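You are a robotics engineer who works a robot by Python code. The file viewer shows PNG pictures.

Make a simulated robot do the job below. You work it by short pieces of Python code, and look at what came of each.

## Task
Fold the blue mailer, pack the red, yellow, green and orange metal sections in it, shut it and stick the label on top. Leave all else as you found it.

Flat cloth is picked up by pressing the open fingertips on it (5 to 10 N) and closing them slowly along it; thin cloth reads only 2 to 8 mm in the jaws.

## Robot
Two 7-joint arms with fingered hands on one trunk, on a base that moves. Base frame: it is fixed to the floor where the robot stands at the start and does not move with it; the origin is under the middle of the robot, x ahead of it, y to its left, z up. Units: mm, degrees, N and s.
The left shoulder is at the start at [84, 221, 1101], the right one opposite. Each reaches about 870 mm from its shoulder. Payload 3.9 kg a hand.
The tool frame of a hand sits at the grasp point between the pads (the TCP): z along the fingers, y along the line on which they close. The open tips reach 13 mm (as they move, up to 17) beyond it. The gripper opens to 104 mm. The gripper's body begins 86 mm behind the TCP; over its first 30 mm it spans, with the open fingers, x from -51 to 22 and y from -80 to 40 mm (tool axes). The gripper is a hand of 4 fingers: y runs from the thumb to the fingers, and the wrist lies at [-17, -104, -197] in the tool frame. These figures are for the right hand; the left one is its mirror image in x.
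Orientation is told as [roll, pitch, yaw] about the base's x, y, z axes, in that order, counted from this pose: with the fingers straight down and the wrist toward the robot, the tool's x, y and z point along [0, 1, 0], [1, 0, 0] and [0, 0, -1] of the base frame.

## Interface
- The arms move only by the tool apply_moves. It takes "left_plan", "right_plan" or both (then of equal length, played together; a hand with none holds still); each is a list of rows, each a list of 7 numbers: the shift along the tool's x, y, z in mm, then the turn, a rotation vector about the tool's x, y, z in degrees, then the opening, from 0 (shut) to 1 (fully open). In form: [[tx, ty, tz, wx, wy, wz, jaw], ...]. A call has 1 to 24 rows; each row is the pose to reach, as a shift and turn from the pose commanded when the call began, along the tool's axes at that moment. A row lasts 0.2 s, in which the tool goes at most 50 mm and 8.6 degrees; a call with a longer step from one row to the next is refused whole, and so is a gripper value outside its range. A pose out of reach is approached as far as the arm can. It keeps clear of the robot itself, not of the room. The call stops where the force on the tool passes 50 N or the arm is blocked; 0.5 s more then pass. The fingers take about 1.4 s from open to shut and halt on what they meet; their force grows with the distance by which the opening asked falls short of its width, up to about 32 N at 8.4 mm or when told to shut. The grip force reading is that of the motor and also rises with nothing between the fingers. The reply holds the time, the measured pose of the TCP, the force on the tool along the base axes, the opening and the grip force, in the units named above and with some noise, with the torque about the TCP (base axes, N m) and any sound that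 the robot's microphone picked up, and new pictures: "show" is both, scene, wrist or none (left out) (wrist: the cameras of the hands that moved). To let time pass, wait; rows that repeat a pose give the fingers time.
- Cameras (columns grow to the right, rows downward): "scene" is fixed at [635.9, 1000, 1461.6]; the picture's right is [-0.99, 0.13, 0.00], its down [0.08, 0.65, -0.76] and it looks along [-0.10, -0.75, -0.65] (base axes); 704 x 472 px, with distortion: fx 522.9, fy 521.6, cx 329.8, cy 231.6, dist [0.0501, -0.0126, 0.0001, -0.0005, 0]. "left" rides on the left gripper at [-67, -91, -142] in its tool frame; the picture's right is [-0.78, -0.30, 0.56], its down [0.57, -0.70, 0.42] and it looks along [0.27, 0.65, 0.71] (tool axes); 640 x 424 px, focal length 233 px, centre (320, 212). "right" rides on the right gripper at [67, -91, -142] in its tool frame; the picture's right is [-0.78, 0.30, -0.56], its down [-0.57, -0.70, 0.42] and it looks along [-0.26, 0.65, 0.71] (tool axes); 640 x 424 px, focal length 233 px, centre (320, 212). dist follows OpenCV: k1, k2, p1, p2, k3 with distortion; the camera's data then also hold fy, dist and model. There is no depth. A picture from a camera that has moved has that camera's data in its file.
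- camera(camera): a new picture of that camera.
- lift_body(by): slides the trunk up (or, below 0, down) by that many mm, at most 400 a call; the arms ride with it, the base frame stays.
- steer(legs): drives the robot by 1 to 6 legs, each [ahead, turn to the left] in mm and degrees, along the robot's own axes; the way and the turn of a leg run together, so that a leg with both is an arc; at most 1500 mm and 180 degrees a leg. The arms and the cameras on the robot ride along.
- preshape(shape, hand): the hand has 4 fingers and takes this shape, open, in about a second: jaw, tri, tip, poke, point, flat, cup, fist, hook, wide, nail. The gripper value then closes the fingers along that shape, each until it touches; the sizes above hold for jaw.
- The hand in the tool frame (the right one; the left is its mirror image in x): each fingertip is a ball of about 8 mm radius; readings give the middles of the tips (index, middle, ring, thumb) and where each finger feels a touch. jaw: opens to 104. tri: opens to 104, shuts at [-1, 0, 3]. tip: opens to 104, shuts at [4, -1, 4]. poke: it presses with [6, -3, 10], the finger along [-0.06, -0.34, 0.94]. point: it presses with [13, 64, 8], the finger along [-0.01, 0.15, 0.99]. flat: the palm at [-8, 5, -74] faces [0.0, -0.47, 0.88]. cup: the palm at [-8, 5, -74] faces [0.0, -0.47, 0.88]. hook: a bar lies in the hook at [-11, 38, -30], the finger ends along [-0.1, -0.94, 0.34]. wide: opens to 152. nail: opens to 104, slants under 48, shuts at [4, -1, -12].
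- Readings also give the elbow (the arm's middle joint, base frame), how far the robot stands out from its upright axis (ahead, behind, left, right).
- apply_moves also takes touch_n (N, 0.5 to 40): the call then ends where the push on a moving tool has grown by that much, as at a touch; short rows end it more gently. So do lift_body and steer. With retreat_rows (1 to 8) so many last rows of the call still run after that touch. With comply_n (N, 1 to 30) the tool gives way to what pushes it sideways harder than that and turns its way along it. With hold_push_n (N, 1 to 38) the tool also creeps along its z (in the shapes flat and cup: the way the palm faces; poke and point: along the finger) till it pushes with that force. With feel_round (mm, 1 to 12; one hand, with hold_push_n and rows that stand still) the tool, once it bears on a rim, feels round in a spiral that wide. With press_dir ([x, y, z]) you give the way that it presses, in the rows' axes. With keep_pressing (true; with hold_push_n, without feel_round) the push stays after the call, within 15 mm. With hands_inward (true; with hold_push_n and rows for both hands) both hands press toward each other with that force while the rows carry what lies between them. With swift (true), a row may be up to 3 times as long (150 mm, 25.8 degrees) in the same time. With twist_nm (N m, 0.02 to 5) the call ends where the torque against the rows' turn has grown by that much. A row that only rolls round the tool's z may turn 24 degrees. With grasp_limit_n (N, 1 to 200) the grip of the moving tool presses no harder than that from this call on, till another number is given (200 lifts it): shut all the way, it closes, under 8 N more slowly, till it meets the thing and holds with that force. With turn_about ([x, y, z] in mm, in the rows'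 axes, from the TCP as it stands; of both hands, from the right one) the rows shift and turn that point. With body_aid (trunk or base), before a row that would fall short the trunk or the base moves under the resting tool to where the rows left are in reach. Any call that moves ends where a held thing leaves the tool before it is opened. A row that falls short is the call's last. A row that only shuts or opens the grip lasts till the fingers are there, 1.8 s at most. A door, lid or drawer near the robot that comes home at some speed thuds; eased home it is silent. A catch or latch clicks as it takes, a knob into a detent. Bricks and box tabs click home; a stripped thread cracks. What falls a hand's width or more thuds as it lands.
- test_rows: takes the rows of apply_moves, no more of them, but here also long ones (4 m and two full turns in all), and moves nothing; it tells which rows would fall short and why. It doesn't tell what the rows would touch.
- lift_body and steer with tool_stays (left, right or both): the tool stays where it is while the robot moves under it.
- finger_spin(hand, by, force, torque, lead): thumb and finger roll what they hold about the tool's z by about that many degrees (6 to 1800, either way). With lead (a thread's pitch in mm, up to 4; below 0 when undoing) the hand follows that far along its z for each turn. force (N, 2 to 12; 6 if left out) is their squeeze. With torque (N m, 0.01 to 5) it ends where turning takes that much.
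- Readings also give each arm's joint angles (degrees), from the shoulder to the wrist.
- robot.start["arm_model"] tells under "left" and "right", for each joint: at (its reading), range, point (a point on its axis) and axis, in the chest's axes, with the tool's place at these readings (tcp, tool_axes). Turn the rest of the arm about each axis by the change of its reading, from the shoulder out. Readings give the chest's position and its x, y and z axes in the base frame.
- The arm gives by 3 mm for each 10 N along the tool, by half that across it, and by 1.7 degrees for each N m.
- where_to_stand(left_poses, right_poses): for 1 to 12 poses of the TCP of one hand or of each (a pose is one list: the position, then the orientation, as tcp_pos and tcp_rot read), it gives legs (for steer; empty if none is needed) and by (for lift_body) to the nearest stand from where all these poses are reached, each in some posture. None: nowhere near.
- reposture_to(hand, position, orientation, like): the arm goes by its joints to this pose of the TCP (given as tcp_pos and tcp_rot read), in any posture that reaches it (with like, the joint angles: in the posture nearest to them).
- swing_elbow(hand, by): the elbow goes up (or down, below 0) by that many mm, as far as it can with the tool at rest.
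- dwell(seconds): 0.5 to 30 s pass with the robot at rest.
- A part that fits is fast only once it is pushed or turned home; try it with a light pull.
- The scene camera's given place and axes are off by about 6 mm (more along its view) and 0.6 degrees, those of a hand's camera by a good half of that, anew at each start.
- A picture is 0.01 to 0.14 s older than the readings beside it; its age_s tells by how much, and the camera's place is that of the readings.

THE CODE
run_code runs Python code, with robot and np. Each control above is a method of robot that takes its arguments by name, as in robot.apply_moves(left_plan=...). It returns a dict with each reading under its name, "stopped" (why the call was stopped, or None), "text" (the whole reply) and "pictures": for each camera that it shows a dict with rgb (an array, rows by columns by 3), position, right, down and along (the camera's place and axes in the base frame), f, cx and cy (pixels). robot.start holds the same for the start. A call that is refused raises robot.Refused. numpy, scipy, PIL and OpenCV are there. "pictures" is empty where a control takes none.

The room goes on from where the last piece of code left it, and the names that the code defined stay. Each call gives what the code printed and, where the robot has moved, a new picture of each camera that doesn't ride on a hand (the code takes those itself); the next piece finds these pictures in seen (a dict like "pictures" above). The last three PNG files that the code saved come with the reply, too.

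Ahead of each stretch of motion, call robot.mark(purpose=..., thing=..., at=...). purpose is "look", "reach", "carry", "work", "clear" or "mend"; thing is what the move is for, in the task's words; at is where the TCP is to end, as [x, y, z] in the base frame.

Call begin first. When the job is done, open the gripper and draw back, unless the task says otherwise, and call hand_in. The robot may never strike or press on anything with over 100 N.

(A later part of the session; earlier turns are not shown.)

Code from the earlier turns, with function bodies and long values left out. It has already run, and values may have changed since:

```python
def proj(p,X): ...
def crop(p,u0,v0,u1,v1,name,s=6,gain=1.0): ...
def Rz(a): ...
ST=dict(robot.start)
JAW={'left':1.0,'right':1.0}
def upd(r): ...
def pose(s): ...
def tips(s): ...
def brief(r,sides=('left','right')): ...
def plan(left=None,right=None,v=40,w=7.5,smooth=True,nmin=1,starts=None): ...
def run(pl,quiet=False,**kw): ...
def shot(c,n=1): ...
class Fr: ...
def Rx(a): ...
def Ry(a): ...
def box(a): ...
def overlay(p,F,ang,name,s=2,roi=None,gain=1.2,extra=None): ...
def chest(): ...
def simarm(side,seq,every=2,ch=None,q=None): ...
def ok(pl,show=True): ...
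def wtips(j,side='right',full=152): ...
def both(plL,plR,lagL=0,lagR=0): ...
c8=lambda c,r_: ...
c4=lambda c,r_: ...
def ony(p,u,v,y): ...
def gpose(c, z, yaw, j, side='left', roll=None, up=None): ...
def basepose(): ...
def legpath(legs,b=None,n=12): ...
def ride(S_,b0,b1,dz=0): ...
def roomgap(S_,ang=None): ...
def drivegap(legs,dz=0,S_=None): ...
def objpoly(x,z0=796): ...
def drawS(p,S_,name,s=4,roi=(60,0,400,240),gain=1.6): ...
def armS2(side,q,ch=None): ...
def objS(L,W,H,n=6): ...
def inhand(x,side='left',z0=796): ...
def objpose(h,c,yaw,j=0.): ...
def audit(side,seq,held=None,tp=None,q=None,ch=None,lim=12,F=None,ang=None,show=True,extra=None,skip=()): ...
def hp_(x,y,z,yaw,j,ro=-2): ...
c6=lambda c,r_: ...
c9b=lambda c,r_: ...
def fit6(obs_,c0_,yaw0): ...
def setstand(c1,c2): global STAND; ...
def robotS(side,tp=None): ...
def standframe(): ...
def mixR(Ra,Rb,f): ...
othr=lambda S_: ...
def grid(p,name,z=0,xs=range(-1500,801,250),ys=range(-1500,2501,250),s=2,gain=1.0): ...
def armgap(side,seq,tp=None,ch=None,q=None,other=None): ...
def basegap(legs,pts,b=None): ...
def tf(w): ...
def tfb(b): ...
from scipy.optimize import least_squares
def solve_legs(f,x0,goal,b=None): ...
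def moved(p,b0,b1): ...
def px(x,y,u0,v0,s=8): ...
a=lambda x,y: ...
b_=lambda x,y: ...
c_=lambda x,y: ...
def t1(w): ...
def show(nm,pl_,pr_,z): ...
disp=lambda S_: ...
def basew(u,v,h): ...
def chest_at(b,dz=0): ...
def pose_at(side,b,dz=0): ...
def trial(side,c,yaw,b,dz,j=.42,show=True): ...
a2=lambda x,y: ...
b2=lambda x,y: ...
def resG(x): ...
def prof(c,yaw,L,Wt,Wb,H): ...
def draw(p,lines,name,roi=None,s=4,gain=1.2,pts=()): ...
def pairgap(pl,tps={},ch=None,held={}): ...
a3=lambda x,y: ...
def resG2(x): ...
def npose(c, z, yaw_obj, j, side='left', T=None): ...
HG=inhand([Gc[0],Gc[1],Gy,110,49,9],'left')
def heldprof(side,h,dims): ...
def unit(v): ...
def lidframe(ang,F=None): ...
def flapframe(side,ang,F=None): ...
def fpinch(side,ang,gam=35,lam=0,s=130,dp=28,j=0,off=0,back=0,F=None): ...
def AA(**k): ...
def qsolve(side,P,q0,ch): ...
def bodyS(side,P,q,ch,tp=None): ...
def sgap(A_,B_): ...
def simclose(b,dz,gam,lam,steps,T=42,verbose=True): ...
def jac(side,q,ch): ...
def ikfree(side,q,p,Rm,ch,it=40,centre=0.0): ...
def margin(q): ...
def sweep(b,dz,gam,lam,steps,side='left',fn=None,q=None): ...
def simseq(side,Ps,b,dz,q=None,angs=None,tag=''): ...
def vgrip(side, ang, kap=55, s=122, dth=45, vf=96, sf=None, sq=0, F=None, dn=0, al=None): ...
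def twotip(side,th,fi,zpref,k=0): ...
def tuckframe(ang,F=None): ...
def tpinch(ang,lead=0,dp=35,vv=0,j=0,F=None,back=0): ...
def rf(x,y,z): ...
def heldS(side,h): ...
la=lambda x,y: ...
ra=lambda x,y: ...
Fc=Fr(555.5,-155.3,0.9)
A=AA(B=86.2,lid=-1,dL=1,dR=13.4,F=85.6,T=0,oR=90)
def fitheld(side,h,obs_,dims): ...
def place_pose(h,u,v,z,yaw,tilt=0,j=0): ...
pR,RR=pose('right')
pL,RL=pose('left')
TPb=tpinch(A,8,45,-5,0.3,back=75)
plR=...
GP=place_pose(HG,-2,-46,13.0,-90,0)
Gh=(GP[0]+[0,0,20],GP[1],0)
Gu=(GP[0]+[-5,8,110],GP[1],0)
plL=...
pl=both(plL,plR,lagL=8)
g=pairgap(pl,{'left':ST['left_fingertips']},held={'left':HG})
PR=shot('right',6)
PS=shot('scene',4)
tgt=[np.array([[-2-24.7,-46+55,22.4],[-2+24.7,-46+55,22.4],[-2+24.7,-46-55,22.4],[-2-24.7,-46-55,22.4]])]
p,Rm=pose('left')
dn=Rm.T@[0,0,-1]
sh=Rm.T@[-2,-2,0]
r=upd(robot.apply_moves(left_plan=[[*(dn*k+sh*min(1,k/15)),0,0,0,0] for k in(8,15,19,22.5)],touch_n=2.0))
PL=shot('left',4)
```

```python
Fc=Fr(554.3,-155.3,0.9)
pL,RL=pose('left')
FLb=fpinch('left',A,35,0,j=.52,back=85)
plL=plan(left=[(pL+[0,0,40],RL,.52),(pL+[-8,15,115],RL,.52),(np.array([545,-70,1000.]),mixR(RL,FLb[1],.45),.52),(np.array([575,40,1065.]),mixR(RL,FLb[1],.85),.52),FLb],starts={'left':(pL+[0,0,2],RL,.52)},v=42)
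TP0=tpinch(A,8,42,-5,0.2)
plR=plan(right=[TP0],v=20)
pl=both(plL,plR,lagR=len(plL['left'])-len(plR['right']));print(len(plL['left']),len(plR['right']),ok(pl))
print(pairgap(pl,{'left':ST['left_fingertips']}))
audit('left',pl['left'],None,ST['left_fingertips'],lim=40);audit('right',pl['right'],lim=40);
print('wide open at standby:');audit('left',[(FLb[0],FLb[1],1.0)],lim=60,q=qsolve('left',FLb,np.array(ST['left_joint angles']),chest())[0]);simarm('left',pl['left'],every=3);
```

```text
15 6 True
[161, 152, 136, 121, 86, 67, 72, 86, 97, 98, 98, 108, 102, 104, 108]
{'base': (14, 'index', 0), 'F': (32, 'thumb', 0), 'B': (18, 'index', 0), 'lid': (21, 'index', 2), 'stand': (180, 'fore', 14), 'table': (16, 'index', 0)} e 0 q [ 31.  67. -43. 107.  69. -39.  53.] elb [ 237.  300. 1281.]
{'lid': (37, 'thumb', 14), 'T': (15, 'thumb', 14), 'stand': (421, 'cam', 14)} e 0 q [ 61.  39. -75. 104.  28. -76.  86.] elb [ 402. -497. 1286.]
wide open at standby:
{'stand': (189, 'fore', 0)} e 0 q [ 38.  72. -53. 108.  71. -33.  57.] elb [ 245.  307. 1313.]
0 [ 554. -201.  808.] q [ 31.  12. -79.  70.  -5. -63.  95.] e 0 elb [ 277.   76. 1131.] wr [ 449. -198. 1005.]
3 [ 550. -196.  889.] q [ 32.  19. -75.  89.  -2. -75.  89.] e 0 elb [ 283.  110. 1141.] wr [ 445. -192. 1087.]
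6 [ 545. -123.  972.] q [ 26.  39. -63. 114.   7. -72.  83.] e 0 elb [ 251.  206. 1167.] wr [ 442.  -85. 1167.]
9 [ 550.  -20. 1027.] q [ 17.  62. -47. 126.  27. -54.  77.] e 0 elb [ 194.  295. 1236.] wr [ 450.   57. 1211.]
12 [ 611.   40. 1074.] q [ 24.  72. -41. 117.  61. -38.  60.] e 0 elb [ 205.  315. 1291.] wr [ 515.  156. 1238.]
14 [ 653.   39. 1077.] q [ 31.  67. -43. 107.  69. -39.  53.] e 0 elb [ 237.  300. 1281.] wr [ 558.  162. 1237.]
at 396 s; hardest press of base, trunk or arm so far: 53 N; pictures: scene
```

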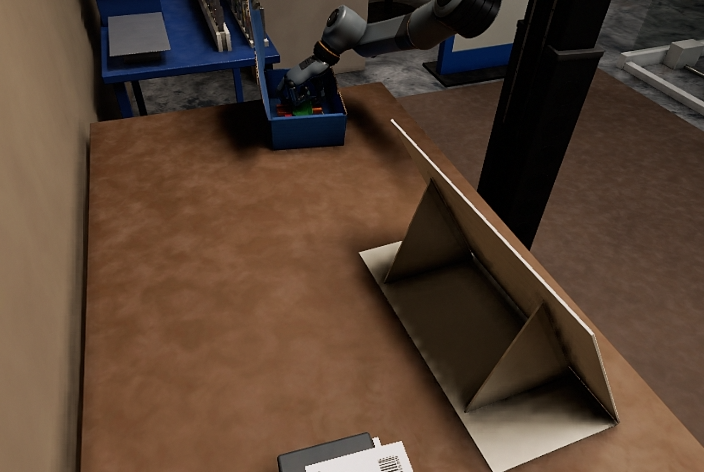

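```python
robot.mark(purpose='clear',thing='green metal section',at=FLb[0].round().tolist())
r=upd(robot.apply_moves(left_plan=[[0,0,-1.5,0,0,0,.52],[0,0,-2,0,0,0,.52],[0,0,-2,0,0,0,.52]]));JAW['left']=.52;brief(r,['left']);print(ST['left_fingertips'])
assert not r['stopped'] and r['left_grip_width']>50.5
robot.mark(purpose='reach',thing='tuck flap of the blue mailer',at=TP0[0].round().tolist())
r=run(pl)
PR=shot('right',6);PS=shot('scene',4);PL=shot('left',6)
overlay(PL,Fc,A,'l.png',2);overlay(PR,Fc,A,'r.png',2);overlay(PS,Fc,A,'s.png',5,(230,0,400,170))
```

```text
t 397.2 stopped: None
  left [552.5, -200.1, 808.7] [0.1, 0.2, 6.9] F [0.4, 0.0, 1.1] M [-0.01, -0.02, -0.02] w 53.9 gf 0.1 elb [277.5, 75.7, 1130.4] q [31.3, 12.4, -79.5, 69.1, -5.4, -62.1, 94.9]
  * left_touch : [[-14.5, 30.6, 0.2], None, None, None]
  * left joints allow a turn about the tool's z of : [120.0, -40.0]
  * hardest press of base, trunk or arm so far : 53 N
  * stops so far : 1
[[-9.1, 32.8, -7.9], [10.6, -3.8, -54.4], [30.5, -6.0, -61.1], [0.4, -36.6, -8.7]]
t 400.6 stopped: None
  left [651.9, 40.5, 1078.3] [-35.1, 4.7, 1.8] F [-0.3, -0.1, -0.3] M [-0.01, 0.04, 0.01] w 54.3 gf 0.0 elb [235.5, 299.9, 1279.1] q [30.2, 66.6, -42.7, 106.7, 69.6, -38.4, 52.6]
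  right [657.5, -159.0, 1077.5] [0.2, -3.0, 0.8] F [0.5, 0.9, 1.0] M [-0.01, 0.01, 0.03] w 32.9 gf 3.1 elb [401.4, -495.6, 1282.4] q [60.8, 38.8, -75.1, 103.2, 28.1, -75.7, 85.6]
  * left joints allow a turn about the tool's z of : [110.0, -160.0]
  * right joints allow a turn about the tool's z of : [120.0, -150.0]
  * hardest press of base, trunk or arm so far : 53 N
  * stops so far : 1
at 401 s; hardest press of base, trunk or arm so far: 53 N; pictures: scene, l.png, r.png, s.png
```

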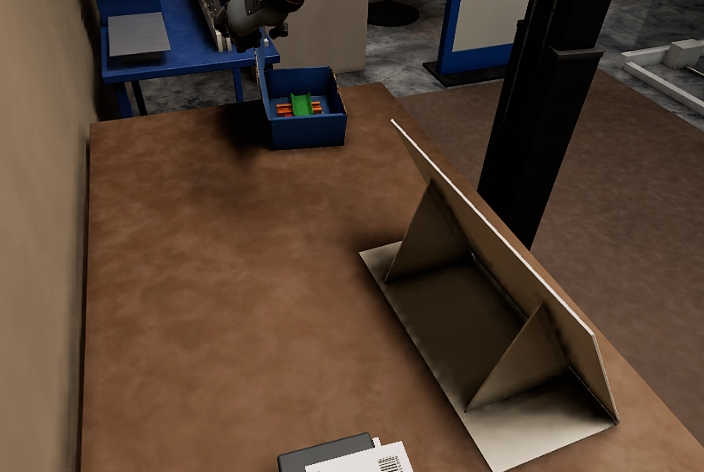

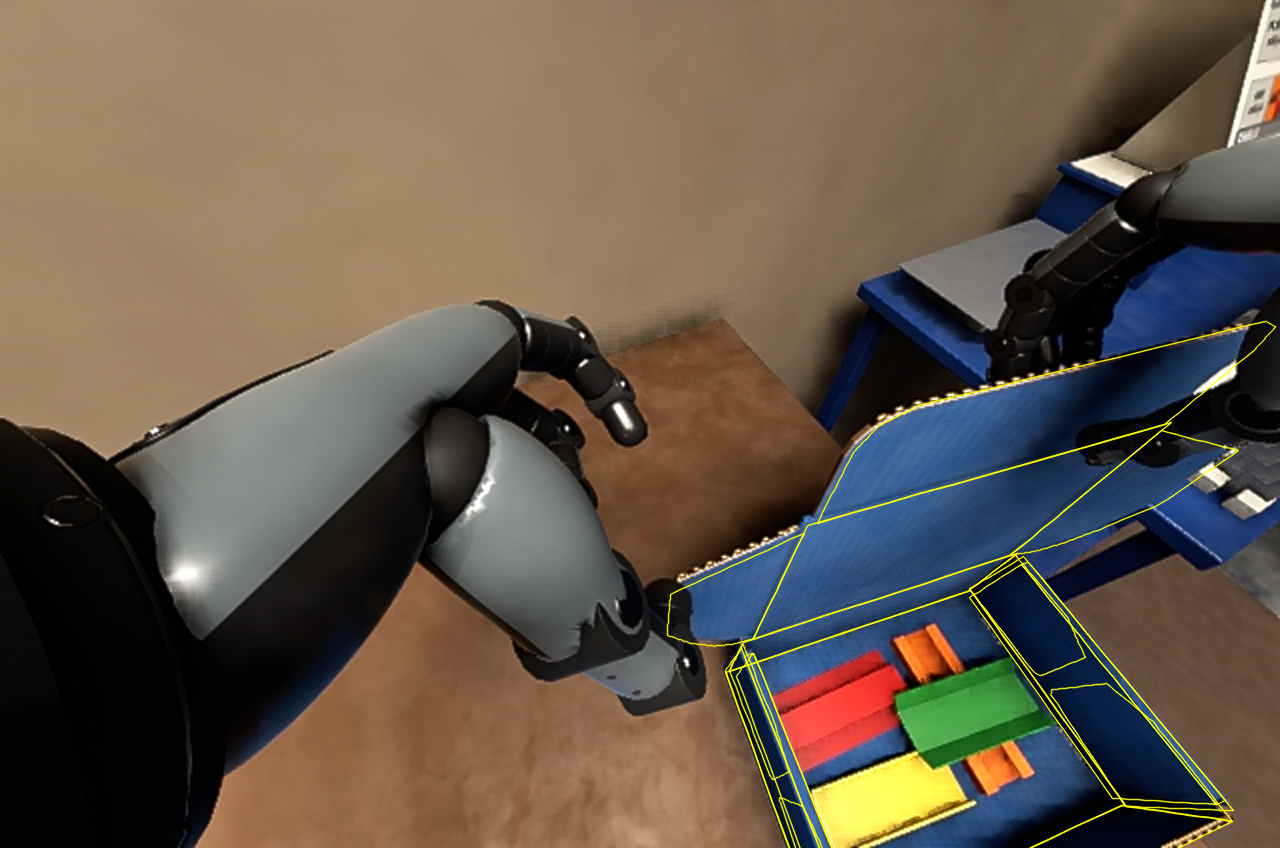

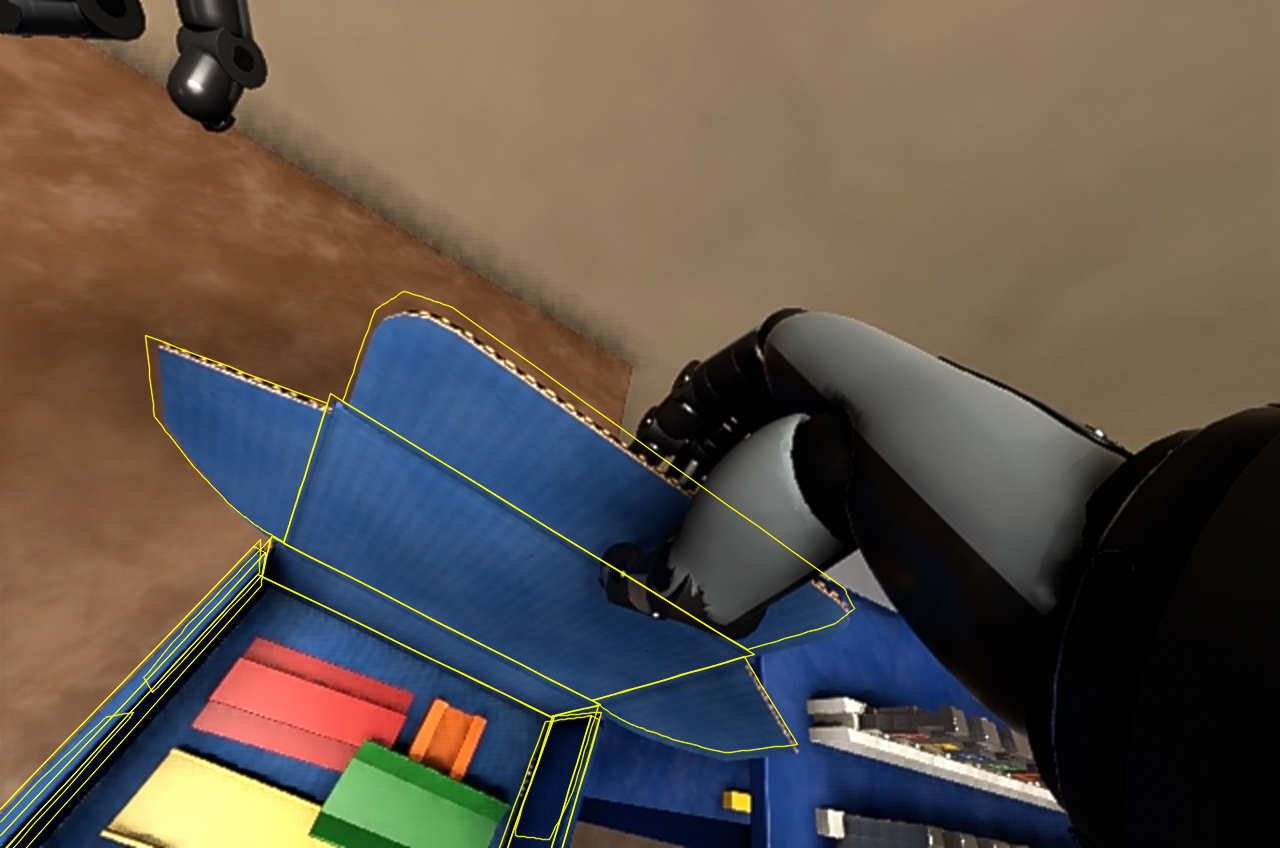

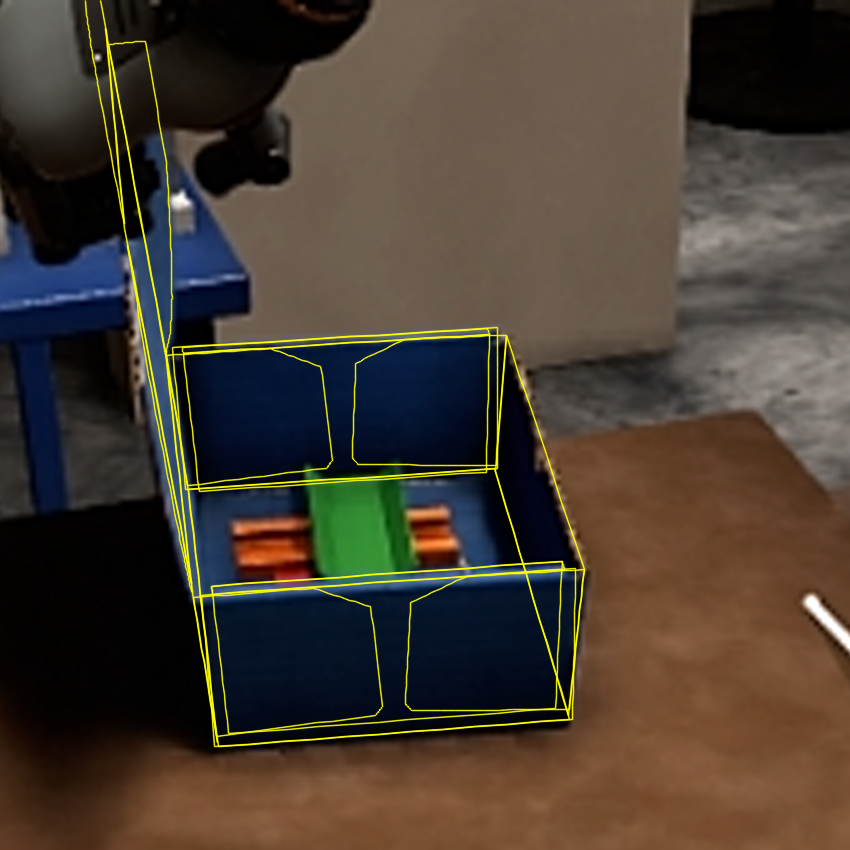

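```python
h_,sv_,v_,n_l=lidframe(A)
def tarc(th,lead=None,j=0,back=0):
    lead=min(np.interp(th,[0,8],[8,26]),85+4.8-th) if lead is None else lead
    P=tpinch(AA(T=th),lead,42,-5,j,back=back);return (P[0]-sv_*np.interp(th,[0,30],[0,1.5]),P[1],j)
ths=[1,4,8,20,35,50,64,78,90,103]
pl=plan(right=[tarc(t) for t in ths],starts={'right':(*pose('right'),0)},v=12,w=7);print(len(pl['right']),ok(pl))
b,q=audit('right',pl['right'],tp=wtips(.02),skip=('T',),lim=40);simarm('right',pl['right'],every=3);print(armgap('right',pl['right'],wtips(.02)))
```

```text
17 True
{'F': (8, 'fore', 16), 'lid': (30, 'thumb', 9), 'oR': (32, 'fore', 16), 'iR': (30, 'fore', 16), 'stand': (374, 'cam', 16)} e 0 q [  44.   19. -104.   60.  -66. -103.  139.] elb [ 344. -427. 1169.]
0 [ 658. -159. 1078.] q [ 61.  39. -75. 104.  28. -76.  85.] e 0 elb [ 401. -498. 1285.] wr [ 543. -178. 1268.]
3 [ 654. -159. 1079.] q [ 58.  40. -80. 107.   7. -76.  95.] e 0 elb [ 390. -508. 1270.] wr [ 495. -178. 1235.]
6 [ 644. -159. 1077.] q [ 53.  39. -89. 105. -22. -80. 109.] e 0 elb [ 376. -509. 1245.] wr [ 440. -179. 1166.]
9 [ 629. -159. 1070.] q [ 50.  34. -97.  93. -47. -89. 121.] e 0 elb [ 367. -492. 1218.] wr [ 407. -179. 1080.]
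12 [ 618. -159. 1059.] q [  48.   25. -102.   73.  -63. -100.  133.] e 0 elb [ 359. -453. 1191.] wr [ 407. -179.  990.]
15 [ 609. -159. 1031.] q [  45.   19. -104.   61.  -66. -103.  138.] e 0 elb [ 345. -430. 1171.] wr [ 405. -179.  944.]
16 [ 610. -159. 1027.] q [  44.   19. -104.   60.  -66. -103.  139.] e 0 elb [ 344. -427. 1169.] wr [ 405. -179.  940.]
[111, 112, 116, 124, 134, 147, 162, 167, 172, 176, 175, 175, 176, 177, 178, 179, 180]
at 401 s; hardest press of base, trunk or arm so far: 53 N; pictures: scene
```

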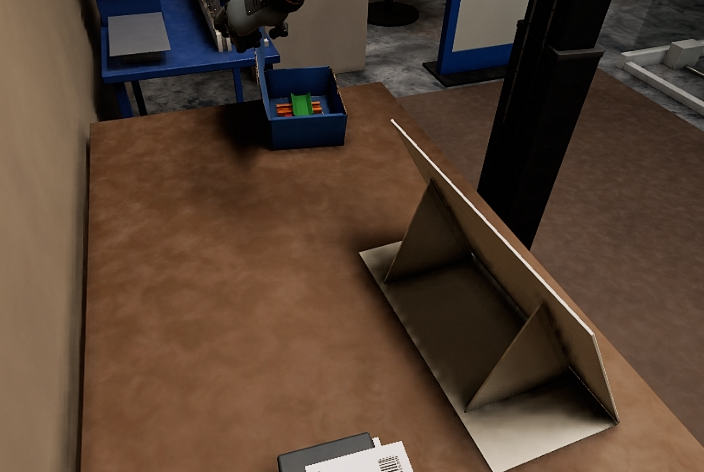

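```python
def tarc(th,lead=None,j=0,back=0):
    lead=min(np.interp(th,[0,8],[8,26]),80+4.8-th) if lead is None else lead
    P=tpinch(AA(T=th),lead,42,-5,j,back=back);return (P[0]-sv_*np.interp(th,[0,30],[0,1.5]),P[1],j)
robot.mark(purpose='work',thing='tuck flap of the blue mailer',at=tarc(103)[0].round().tolist())
r=upd(robot.apply_moves(right_plan=[[0,0,0,0,0,0,0]],grasp_limit_n=32));JAW['right']=0;brief(r,['right']);print(ST['right_fingertips']);assert not r['stopped']
pl=plan(right=[tarc(t) for t in(1,4,8,20,35)],v=12,w=6.5);assert ok(pl)
r=run(pl);print(ST['right_fingertips'])
def look3(ang,F=None):
    global PR,PS,PL
    PR=shot('right',4);PS=shot('scene',4);PL=shot('left',4)
    overlay(PL,F or Fc,ang,'l.png',2);overlay(PR,F or Fc,ang,'r.png',2);overlay(PS,F or Fc,ang,'s.png',5,(220,0,410,175))
look3(AA(T=35))
```

```text
t 402.5 stopped: None
  right [657.7, -158.9, 1077.4] [0.2, -3.0, 0.8] F [0.0, -0.2, 0.1] M [0.01, 0.02, 0.05] w 0.1 gf 31.7 elb [401.4, -495.6, 1282.4] q [60.8, 38.9, -75.1, 103.2, 28.1, -75.7, 85.6]
  * left_mean force : [-0.03, -0.27, -0.05]
  * right_mean force : [-0.11, 0.09, 0.22]
  * right_touch : [[7.1, -0.6, 2.8], [-11.0, 0.3, 2.8], [-30.3, 1.1, -0.6], [-0.2, -2.5, 3.1]]
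  * right joints allow a turn about the tool's z of : [120.0, -150.0]
  * hardest press of base, trunk or arm so far : 53 N
  * stops so far : 1
[[6.6, 6.2, 4.1], [-11.6, 7.1, 2.6], [-30.3, 5.8, -0.4], [0.1, -8.2, 2.8]]
t 405.2 stopped: None
  right [630.1, -158.7, 1072.8] [-0.1, -56.1, 1.2] F [-0.3, 0.4, -0.9] M [-0.21, 0.35, -0.09] w 0.0 gf 32.3 elb [364.8, -496.8, 1225.4] q [50.0, 34.8, -95.7, 95.0, -43.9, -86.6, 119.7]
  * right_touch : [[7.9, 2.3, 2.5], [-11.0, 2.9, 0.7], [-30.2, 1.7, -1.6], [-1.5, -2.4, 3.9]]
  * right joints allow a turn about the tool's z of : [100.0, -140.0]
  * hardest press of base, trunk or arm so far : 53 N
  * stops so far : 1
[[7.7, 7.6, 3.4], [-11.6, 7.1, 2.6], [-30.3, 5.8, -0.4], [-0.1, -5.8, 2.1]]
at 405 s; hardest press of base, trunk or arm so far: 53 N; pictures: scene, l.png, r.png, s.png
```

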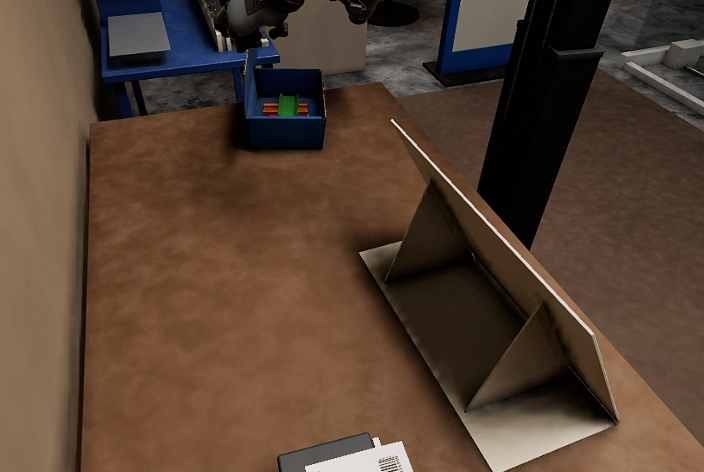

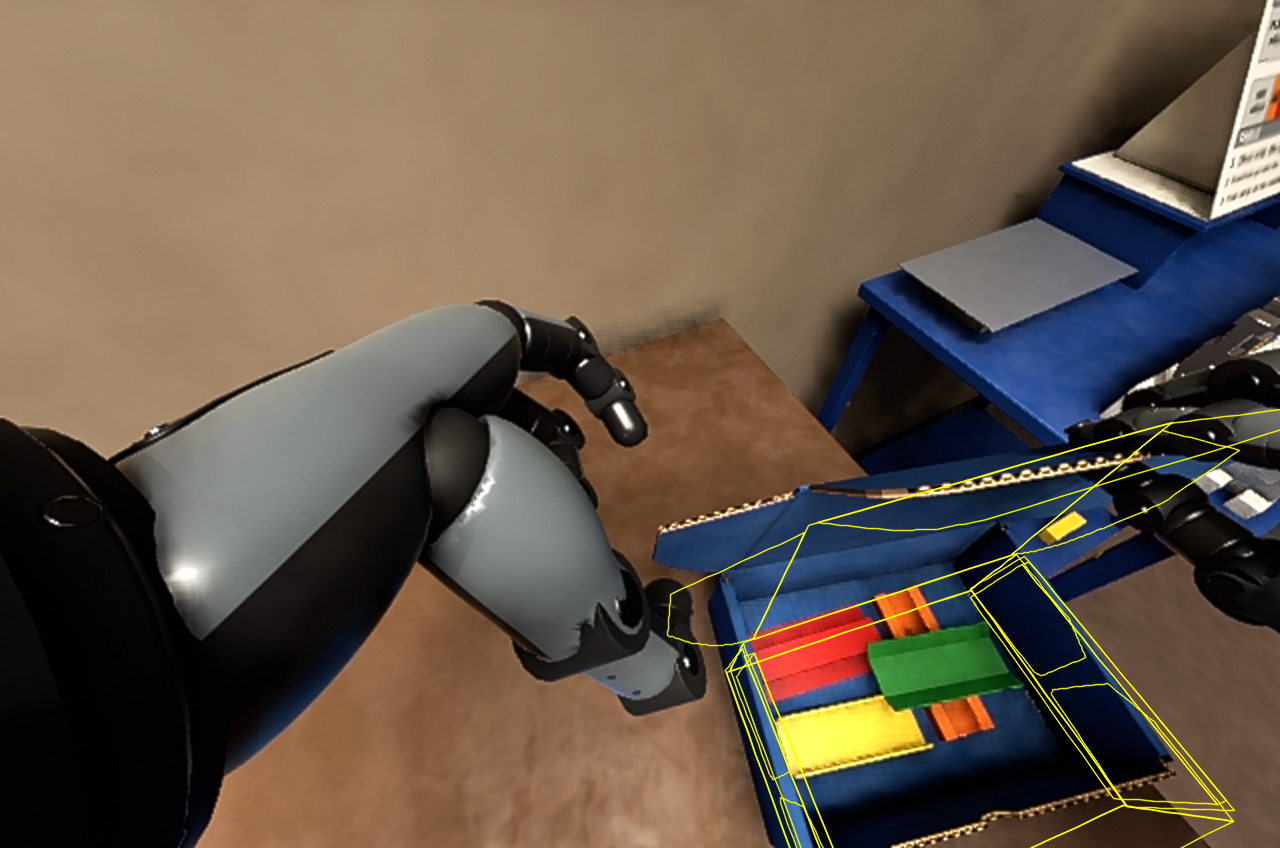

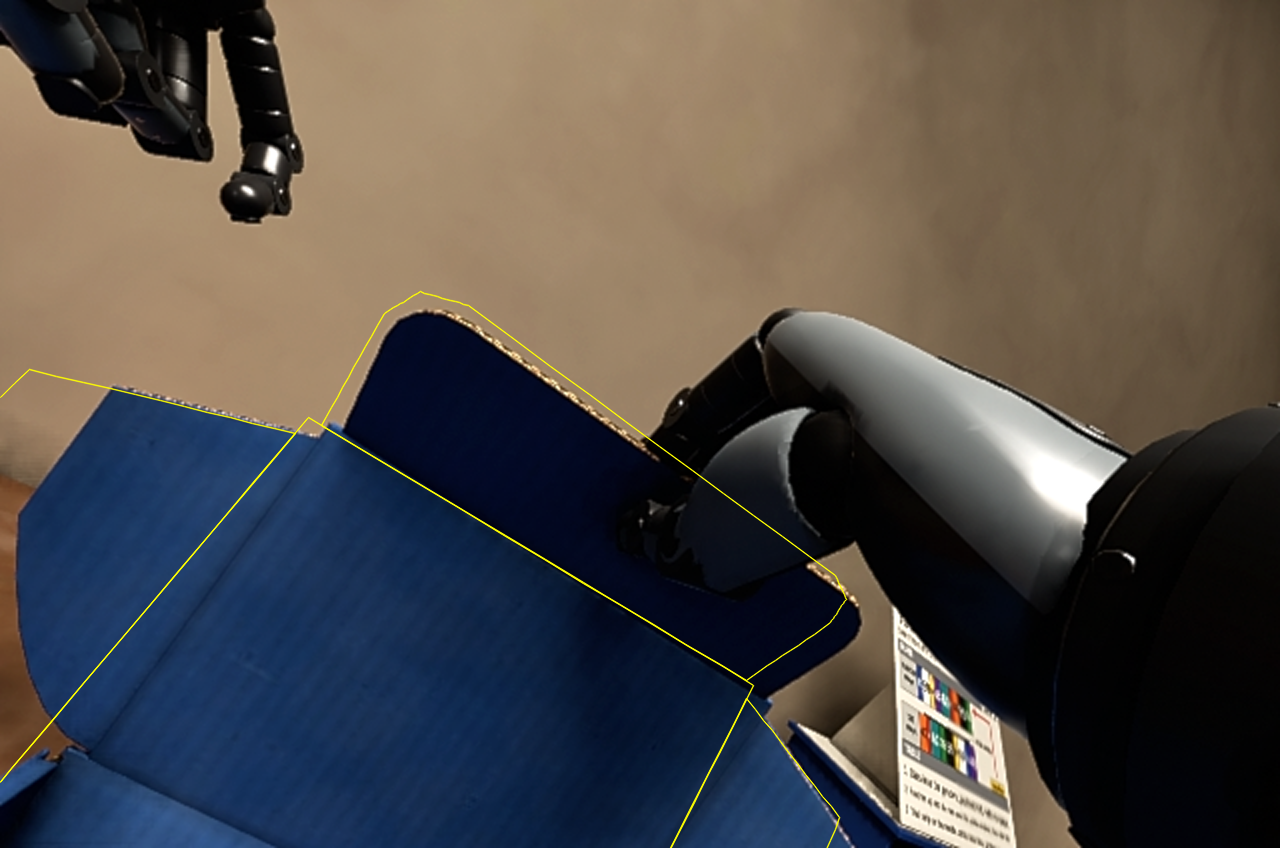

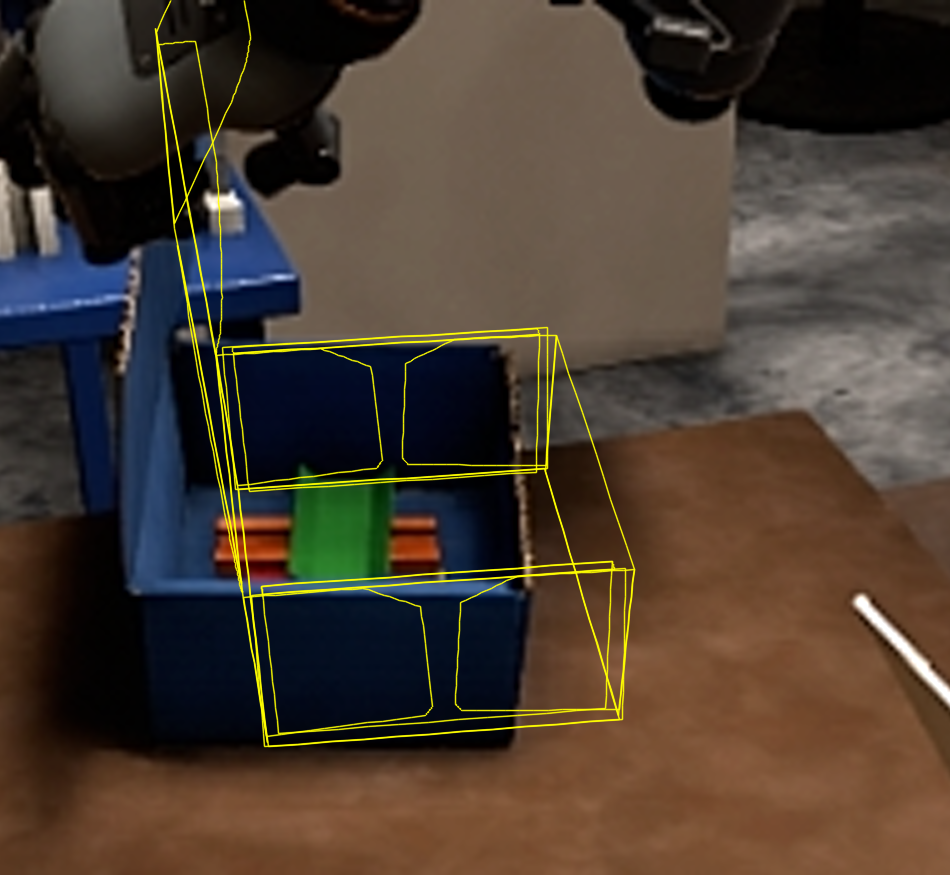

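```python
PL=shot('left',8);PR=shot('right',8);PS=shot('scene',8)
crop(PL,315,205,640,424,'a.png',s=4,gain=1.6);crop(PS,230,40,340,160,'b.png',s=9,gain=2.0);crop(PR,0,140,440,424,'c.png',s=3,gain=2.0)
```

```text
at 405 s; hardest press of base, trunk or arm so far: 53 N; pictures: a.png, b.png, c.png
```

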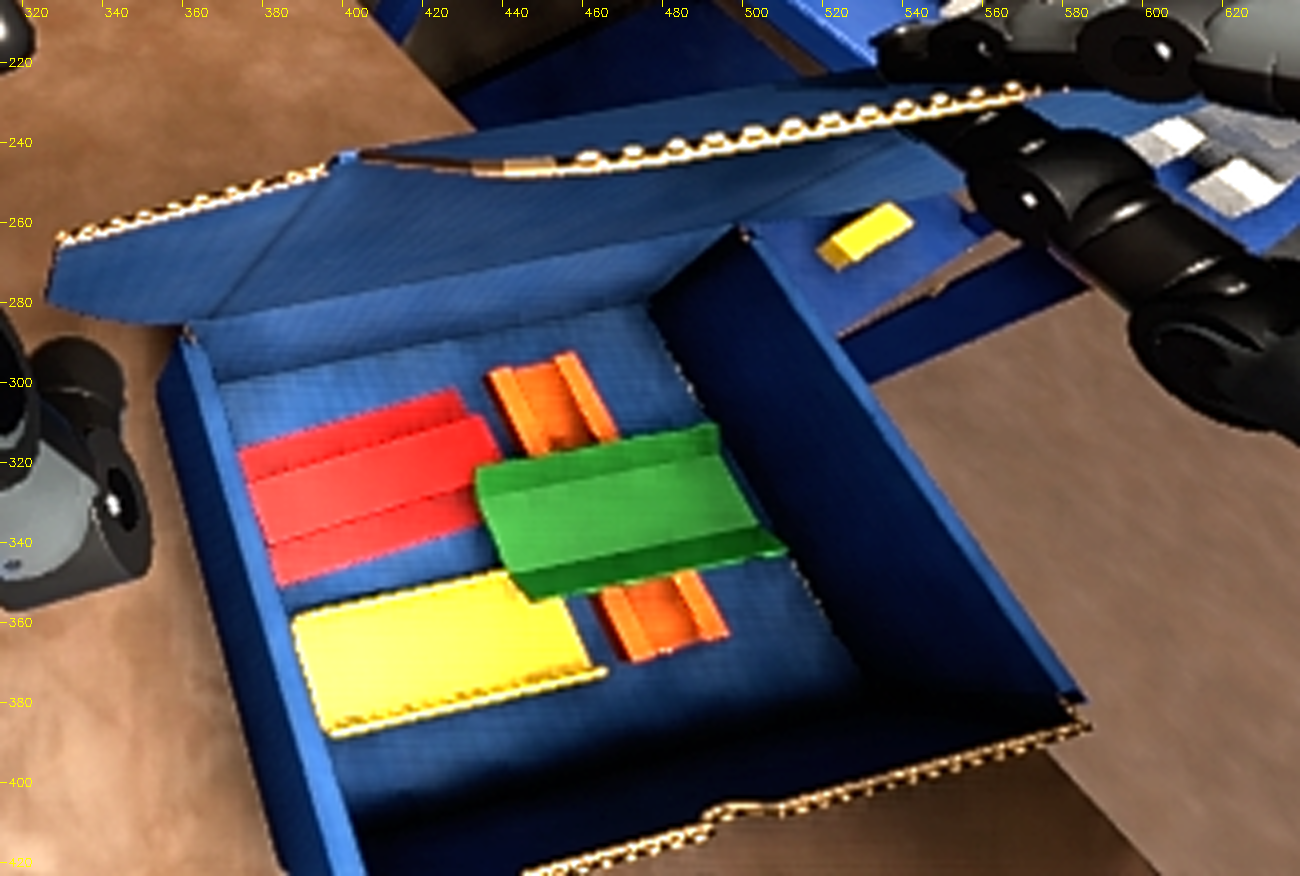

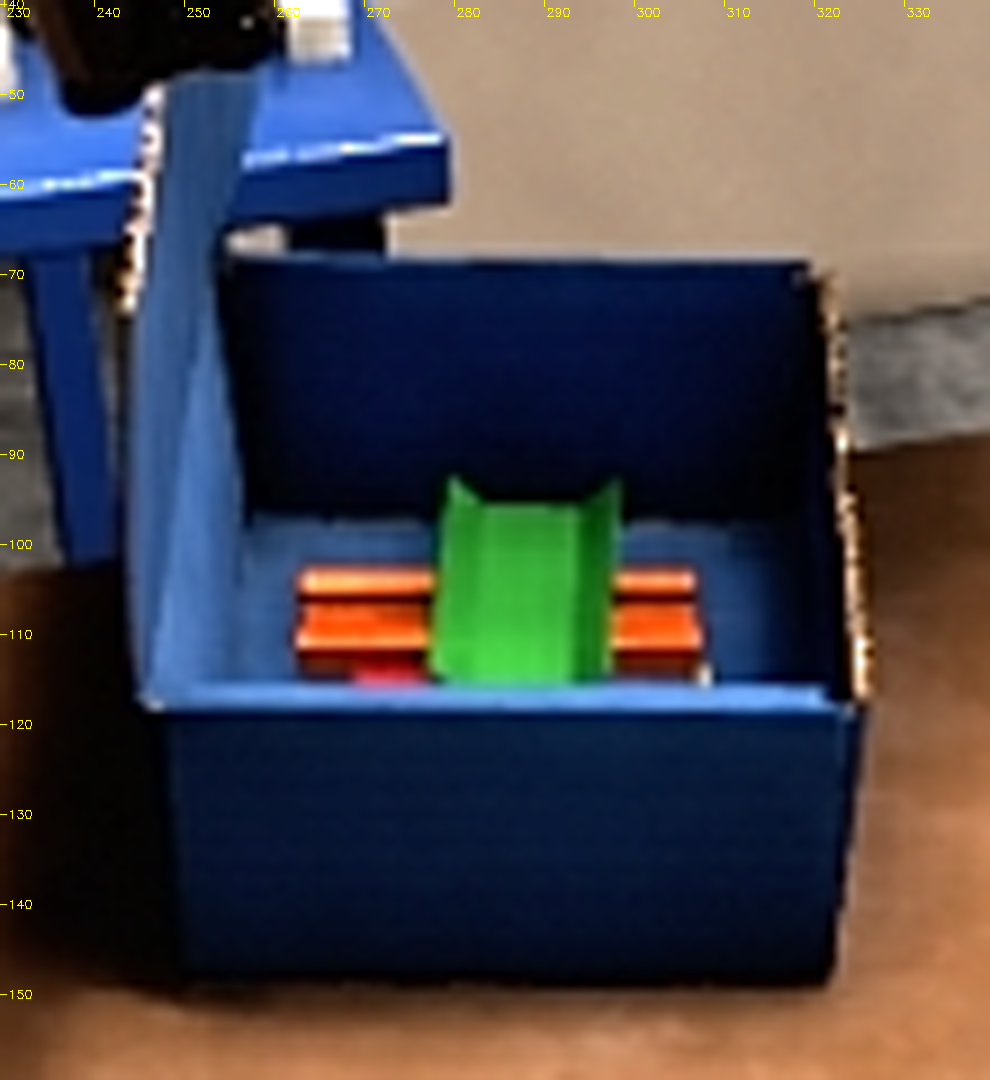

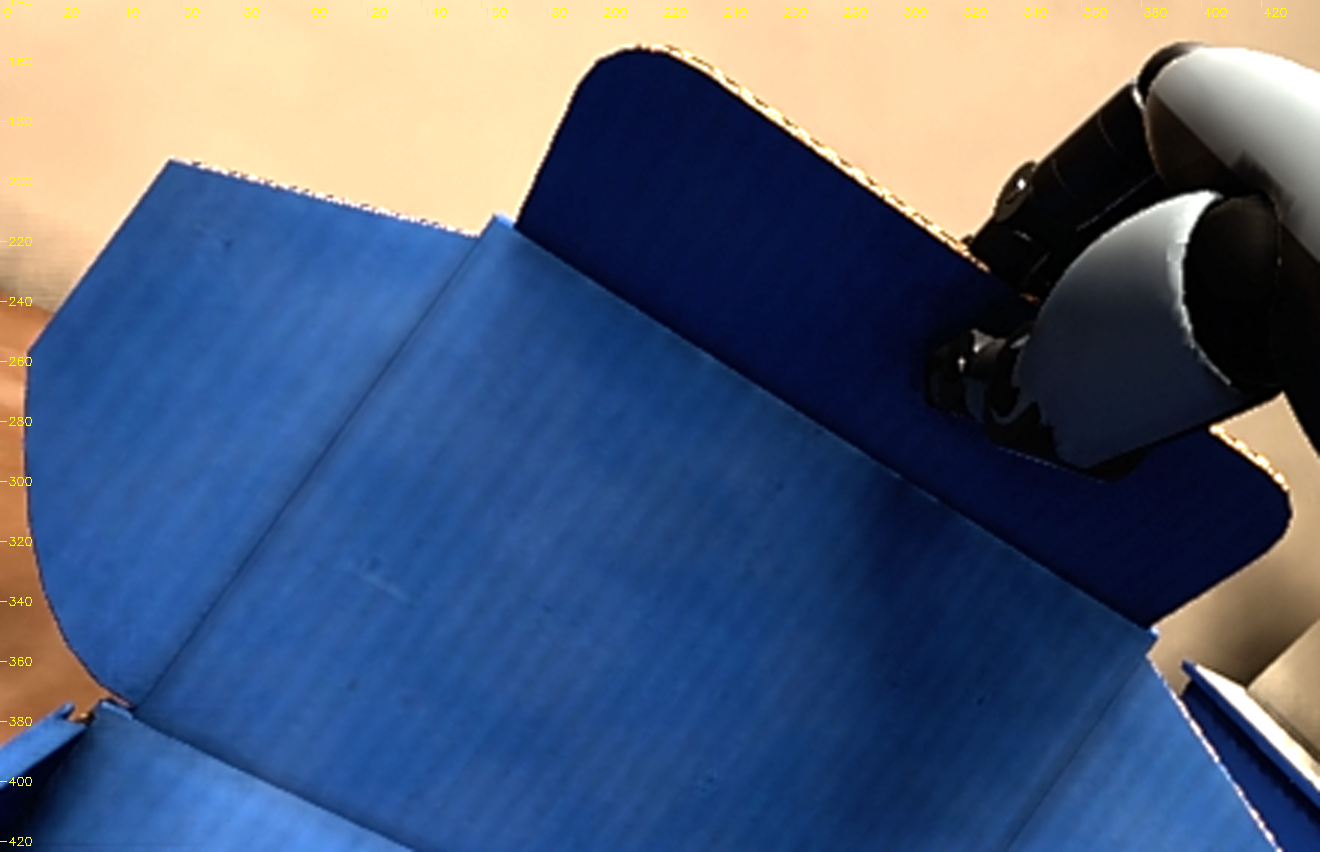

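```python
def fitfull(obs_,F,ang,keys,tilt=True):
    def mk(x):
        G=Fr(*x[:3]);Q=Ry(x[3])@Rx(x[4]) if tilt else np.eye(3);piv=np.array([-83.,0,-1.5]);return lambda P_:G.w((np.atleast_2d(P_)-piv)@Q.T+piv)
    def res(x):
        W=mk(x);a=dict(ang);a.update(zip(keys,x[5:]));B=box(a)
        return np.r_[np.concatenate([proj(p,W(B[m[0]][m[1]] if isinstance(m[0],str) else np.array(m,float)))[0]-[u,v] for p,m,u,v in obs_]),x[3:5]*(.3 if tilt else 5)]
    s=least_squares(res,[F.o[0],F.o[1],F.th,0,0]+[ang.get(k,0) for k in keys],loss='soft_l1');a=dict(ang);a.update(zip(keys,[float(x) for x in s.x[5:].round(1)]))
    print('frame',s.x[:3].round(1),'pitch,roll',s.x[3:5].round(1),{k:a[k] for k in keys});print(s.fun[:-2].reshape(-1,2).round(1).tolist());return Fr(*s.x[:3]),a
la=lambda x,y:px(x,y,315,205,4);sa=lambda x,y:px(x,y,230,40,9);ra=lambda x,y:px(x,y,0,140,3)
obs=[(PL,('lid',2),*la(340,154)),(PL,('lid',3),*la(212,320)),(PL,('dL',5),*la(58,238)),(PL,('dL',4),*la(46,297)),(PL,[83,126,-1.5],*la(157,390)),(PL,[80,-116.2,1.5],*la(648,300)),(PL,('F',1+2*0),*la(1090,728)),(PL,[-83,-126,78],*la(1088,698)),
     (PS,[-83,126,-1.5],*sa(832,982)),(PS,[83,126,-1.5],*sa(186,980)),(PS,[-83,126,78],*sa(856,714)),(PS,[83,126,78],*sa(165,710)),(PS,[80,-116.2,1.5],*sa(247,520)),(PS,[-83,-126,79],*sa(812,260)),
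     (PR,('lid',2),*ra(498,214)),(PR,('lid',3),*ra(134,710)),(PR,('lid',1),*ra(1158,630)),(PR,('dL',5),*ra(172,160)),(PR,('dL',4),*ra(30,352))]
F2,A2=fitfull(obs,Fr(590,-155,-6),AA(lid=15),('B','lid','dL','F'))
h2,s2,v2,n2=lidframe(A2,F2);C2=h2+s2*159.5;p,Rm=pose('right');pc=p+Rm@[0,0,3];dd=pc-C2
print('pinch in lid frame',dd@s2,dd@v2,dd@n2,'tuck angle',np.degrees(np.arctan2(-dd@n2,dd@s2)),'dp',np.hypot(dd@s2,dd@n2),'crease',C2.round(1))
```

```text
frame [ 595.4 -151.9   -5.2] pitch,roll [-0.2 -0.2] {'B': 88.9, 'lid': 8.0, 'dL': 0.6, 'F': 84.7}
[[-0.5, 4.5], [-0.7, 1.6], [1.0, 4.7], [1.0, 3.9], [-0.3, 0.8], [-1.7, 1.8], [-0.2, 0.1], [1.6, 1.5], [-0.6, 0.2], [-1.5, 1.6], [-3.6, -0.8], [-2.9, 0.7], [-0.1, 0.4], [-1.1, -1.3], [-0.3, 0.0], [1.5, 0.7], [-2.5, -1.9], [0.9, -1.2], [0.7, -0.3]]
pinch in lid frame 39.87324309869121 -3.3472794057632056 -21.543010616559027 tuck angle 28.38179366286498 dp 45.320821060882174 crease [ 659.  -157.7 1034.1]
at 405 s; hardest press of base, trunk or arm so far: 53 N; pictures: none, as the robot has not moved
```

```python
Fc=F2;A=dict(A2);A['dR']=13.4
Fh=Fr(F2.o[0],F2.o[1],-3.0)
def tarc(th,lidabs,pitch,j=0,back=0):
    an=AA(T=th,lid=lidabs+90-A['B']);P=tpinch(an,pitch-lidabs-th,45.3,-3.3,j,back=back);Q=Rz(2.5)
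    return (P[0],Q@P[1],j)
print(tarc(28.4,6.9,56)[0],pose('right')[0])
wps=[tarc(45,5,62),tarc(62,2,70),tarc(80,-1,78),tarc(93,-2,81),tarc(104,-3,82)]
pl=plan(right=wps,v=11,w=6);print(len(pl['right']),ok(pl))
b,q=audit('right',pl['right'],tp=wtips(.02),skip=('T','lid'),lim=40);assert ok(pl) and b['F'][0]>6
r=run(pl,grasp_limit_n=18);print(ST['right_fingertips'])
look3(AA(T=104,lid=-3+90-A['B']))
```

```text
[ 630.1 -158.4 1072.8] [ 630.1 -158.7 1072.8]
8 True
{'F': (24, 'fore', 7), 'stand': (367, 'cam', 3)} e 0 q [  45.   16. -103.   56.  -60. -100.  138.] elb [ 346. -414. 1173.]
t 407.0 stopped: None
  right [637.2, -159.5, 1030.5] [3.3, -83.4, -5.6] F [-0.1, 0.0, 5.9] M [-0.14, -0.07, -0.02] w 0.0 gf 18.3 elb [346.3, -414.5, 1170.3] q [45.2, 15.6, -102.7, 54.9, -61.1, -101.0, 139.3]
  * right_touch : [[6.9, 1.8, 3.8], [-11.1, 1.6, 4.2], [-29.8, 2.1, 0.1], [0.2, -1.1, 2.0]]
  * right joints allow a turn about the tool's z of : [40.0, -190.0]
  * hardest press of base, trunk or arm so far : 53 N
  * stops so far : 1
[[7.7, 7.6, 3.4], [-11.6, 7.1, 2.6], [-30.6, 7.3, 0.3], [0.6, -6.7, 3.1]]
at 407 s; hardest press of base, trunk or arm so far: 53 N; pictures: scene, l.png, r.png, s.png
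```

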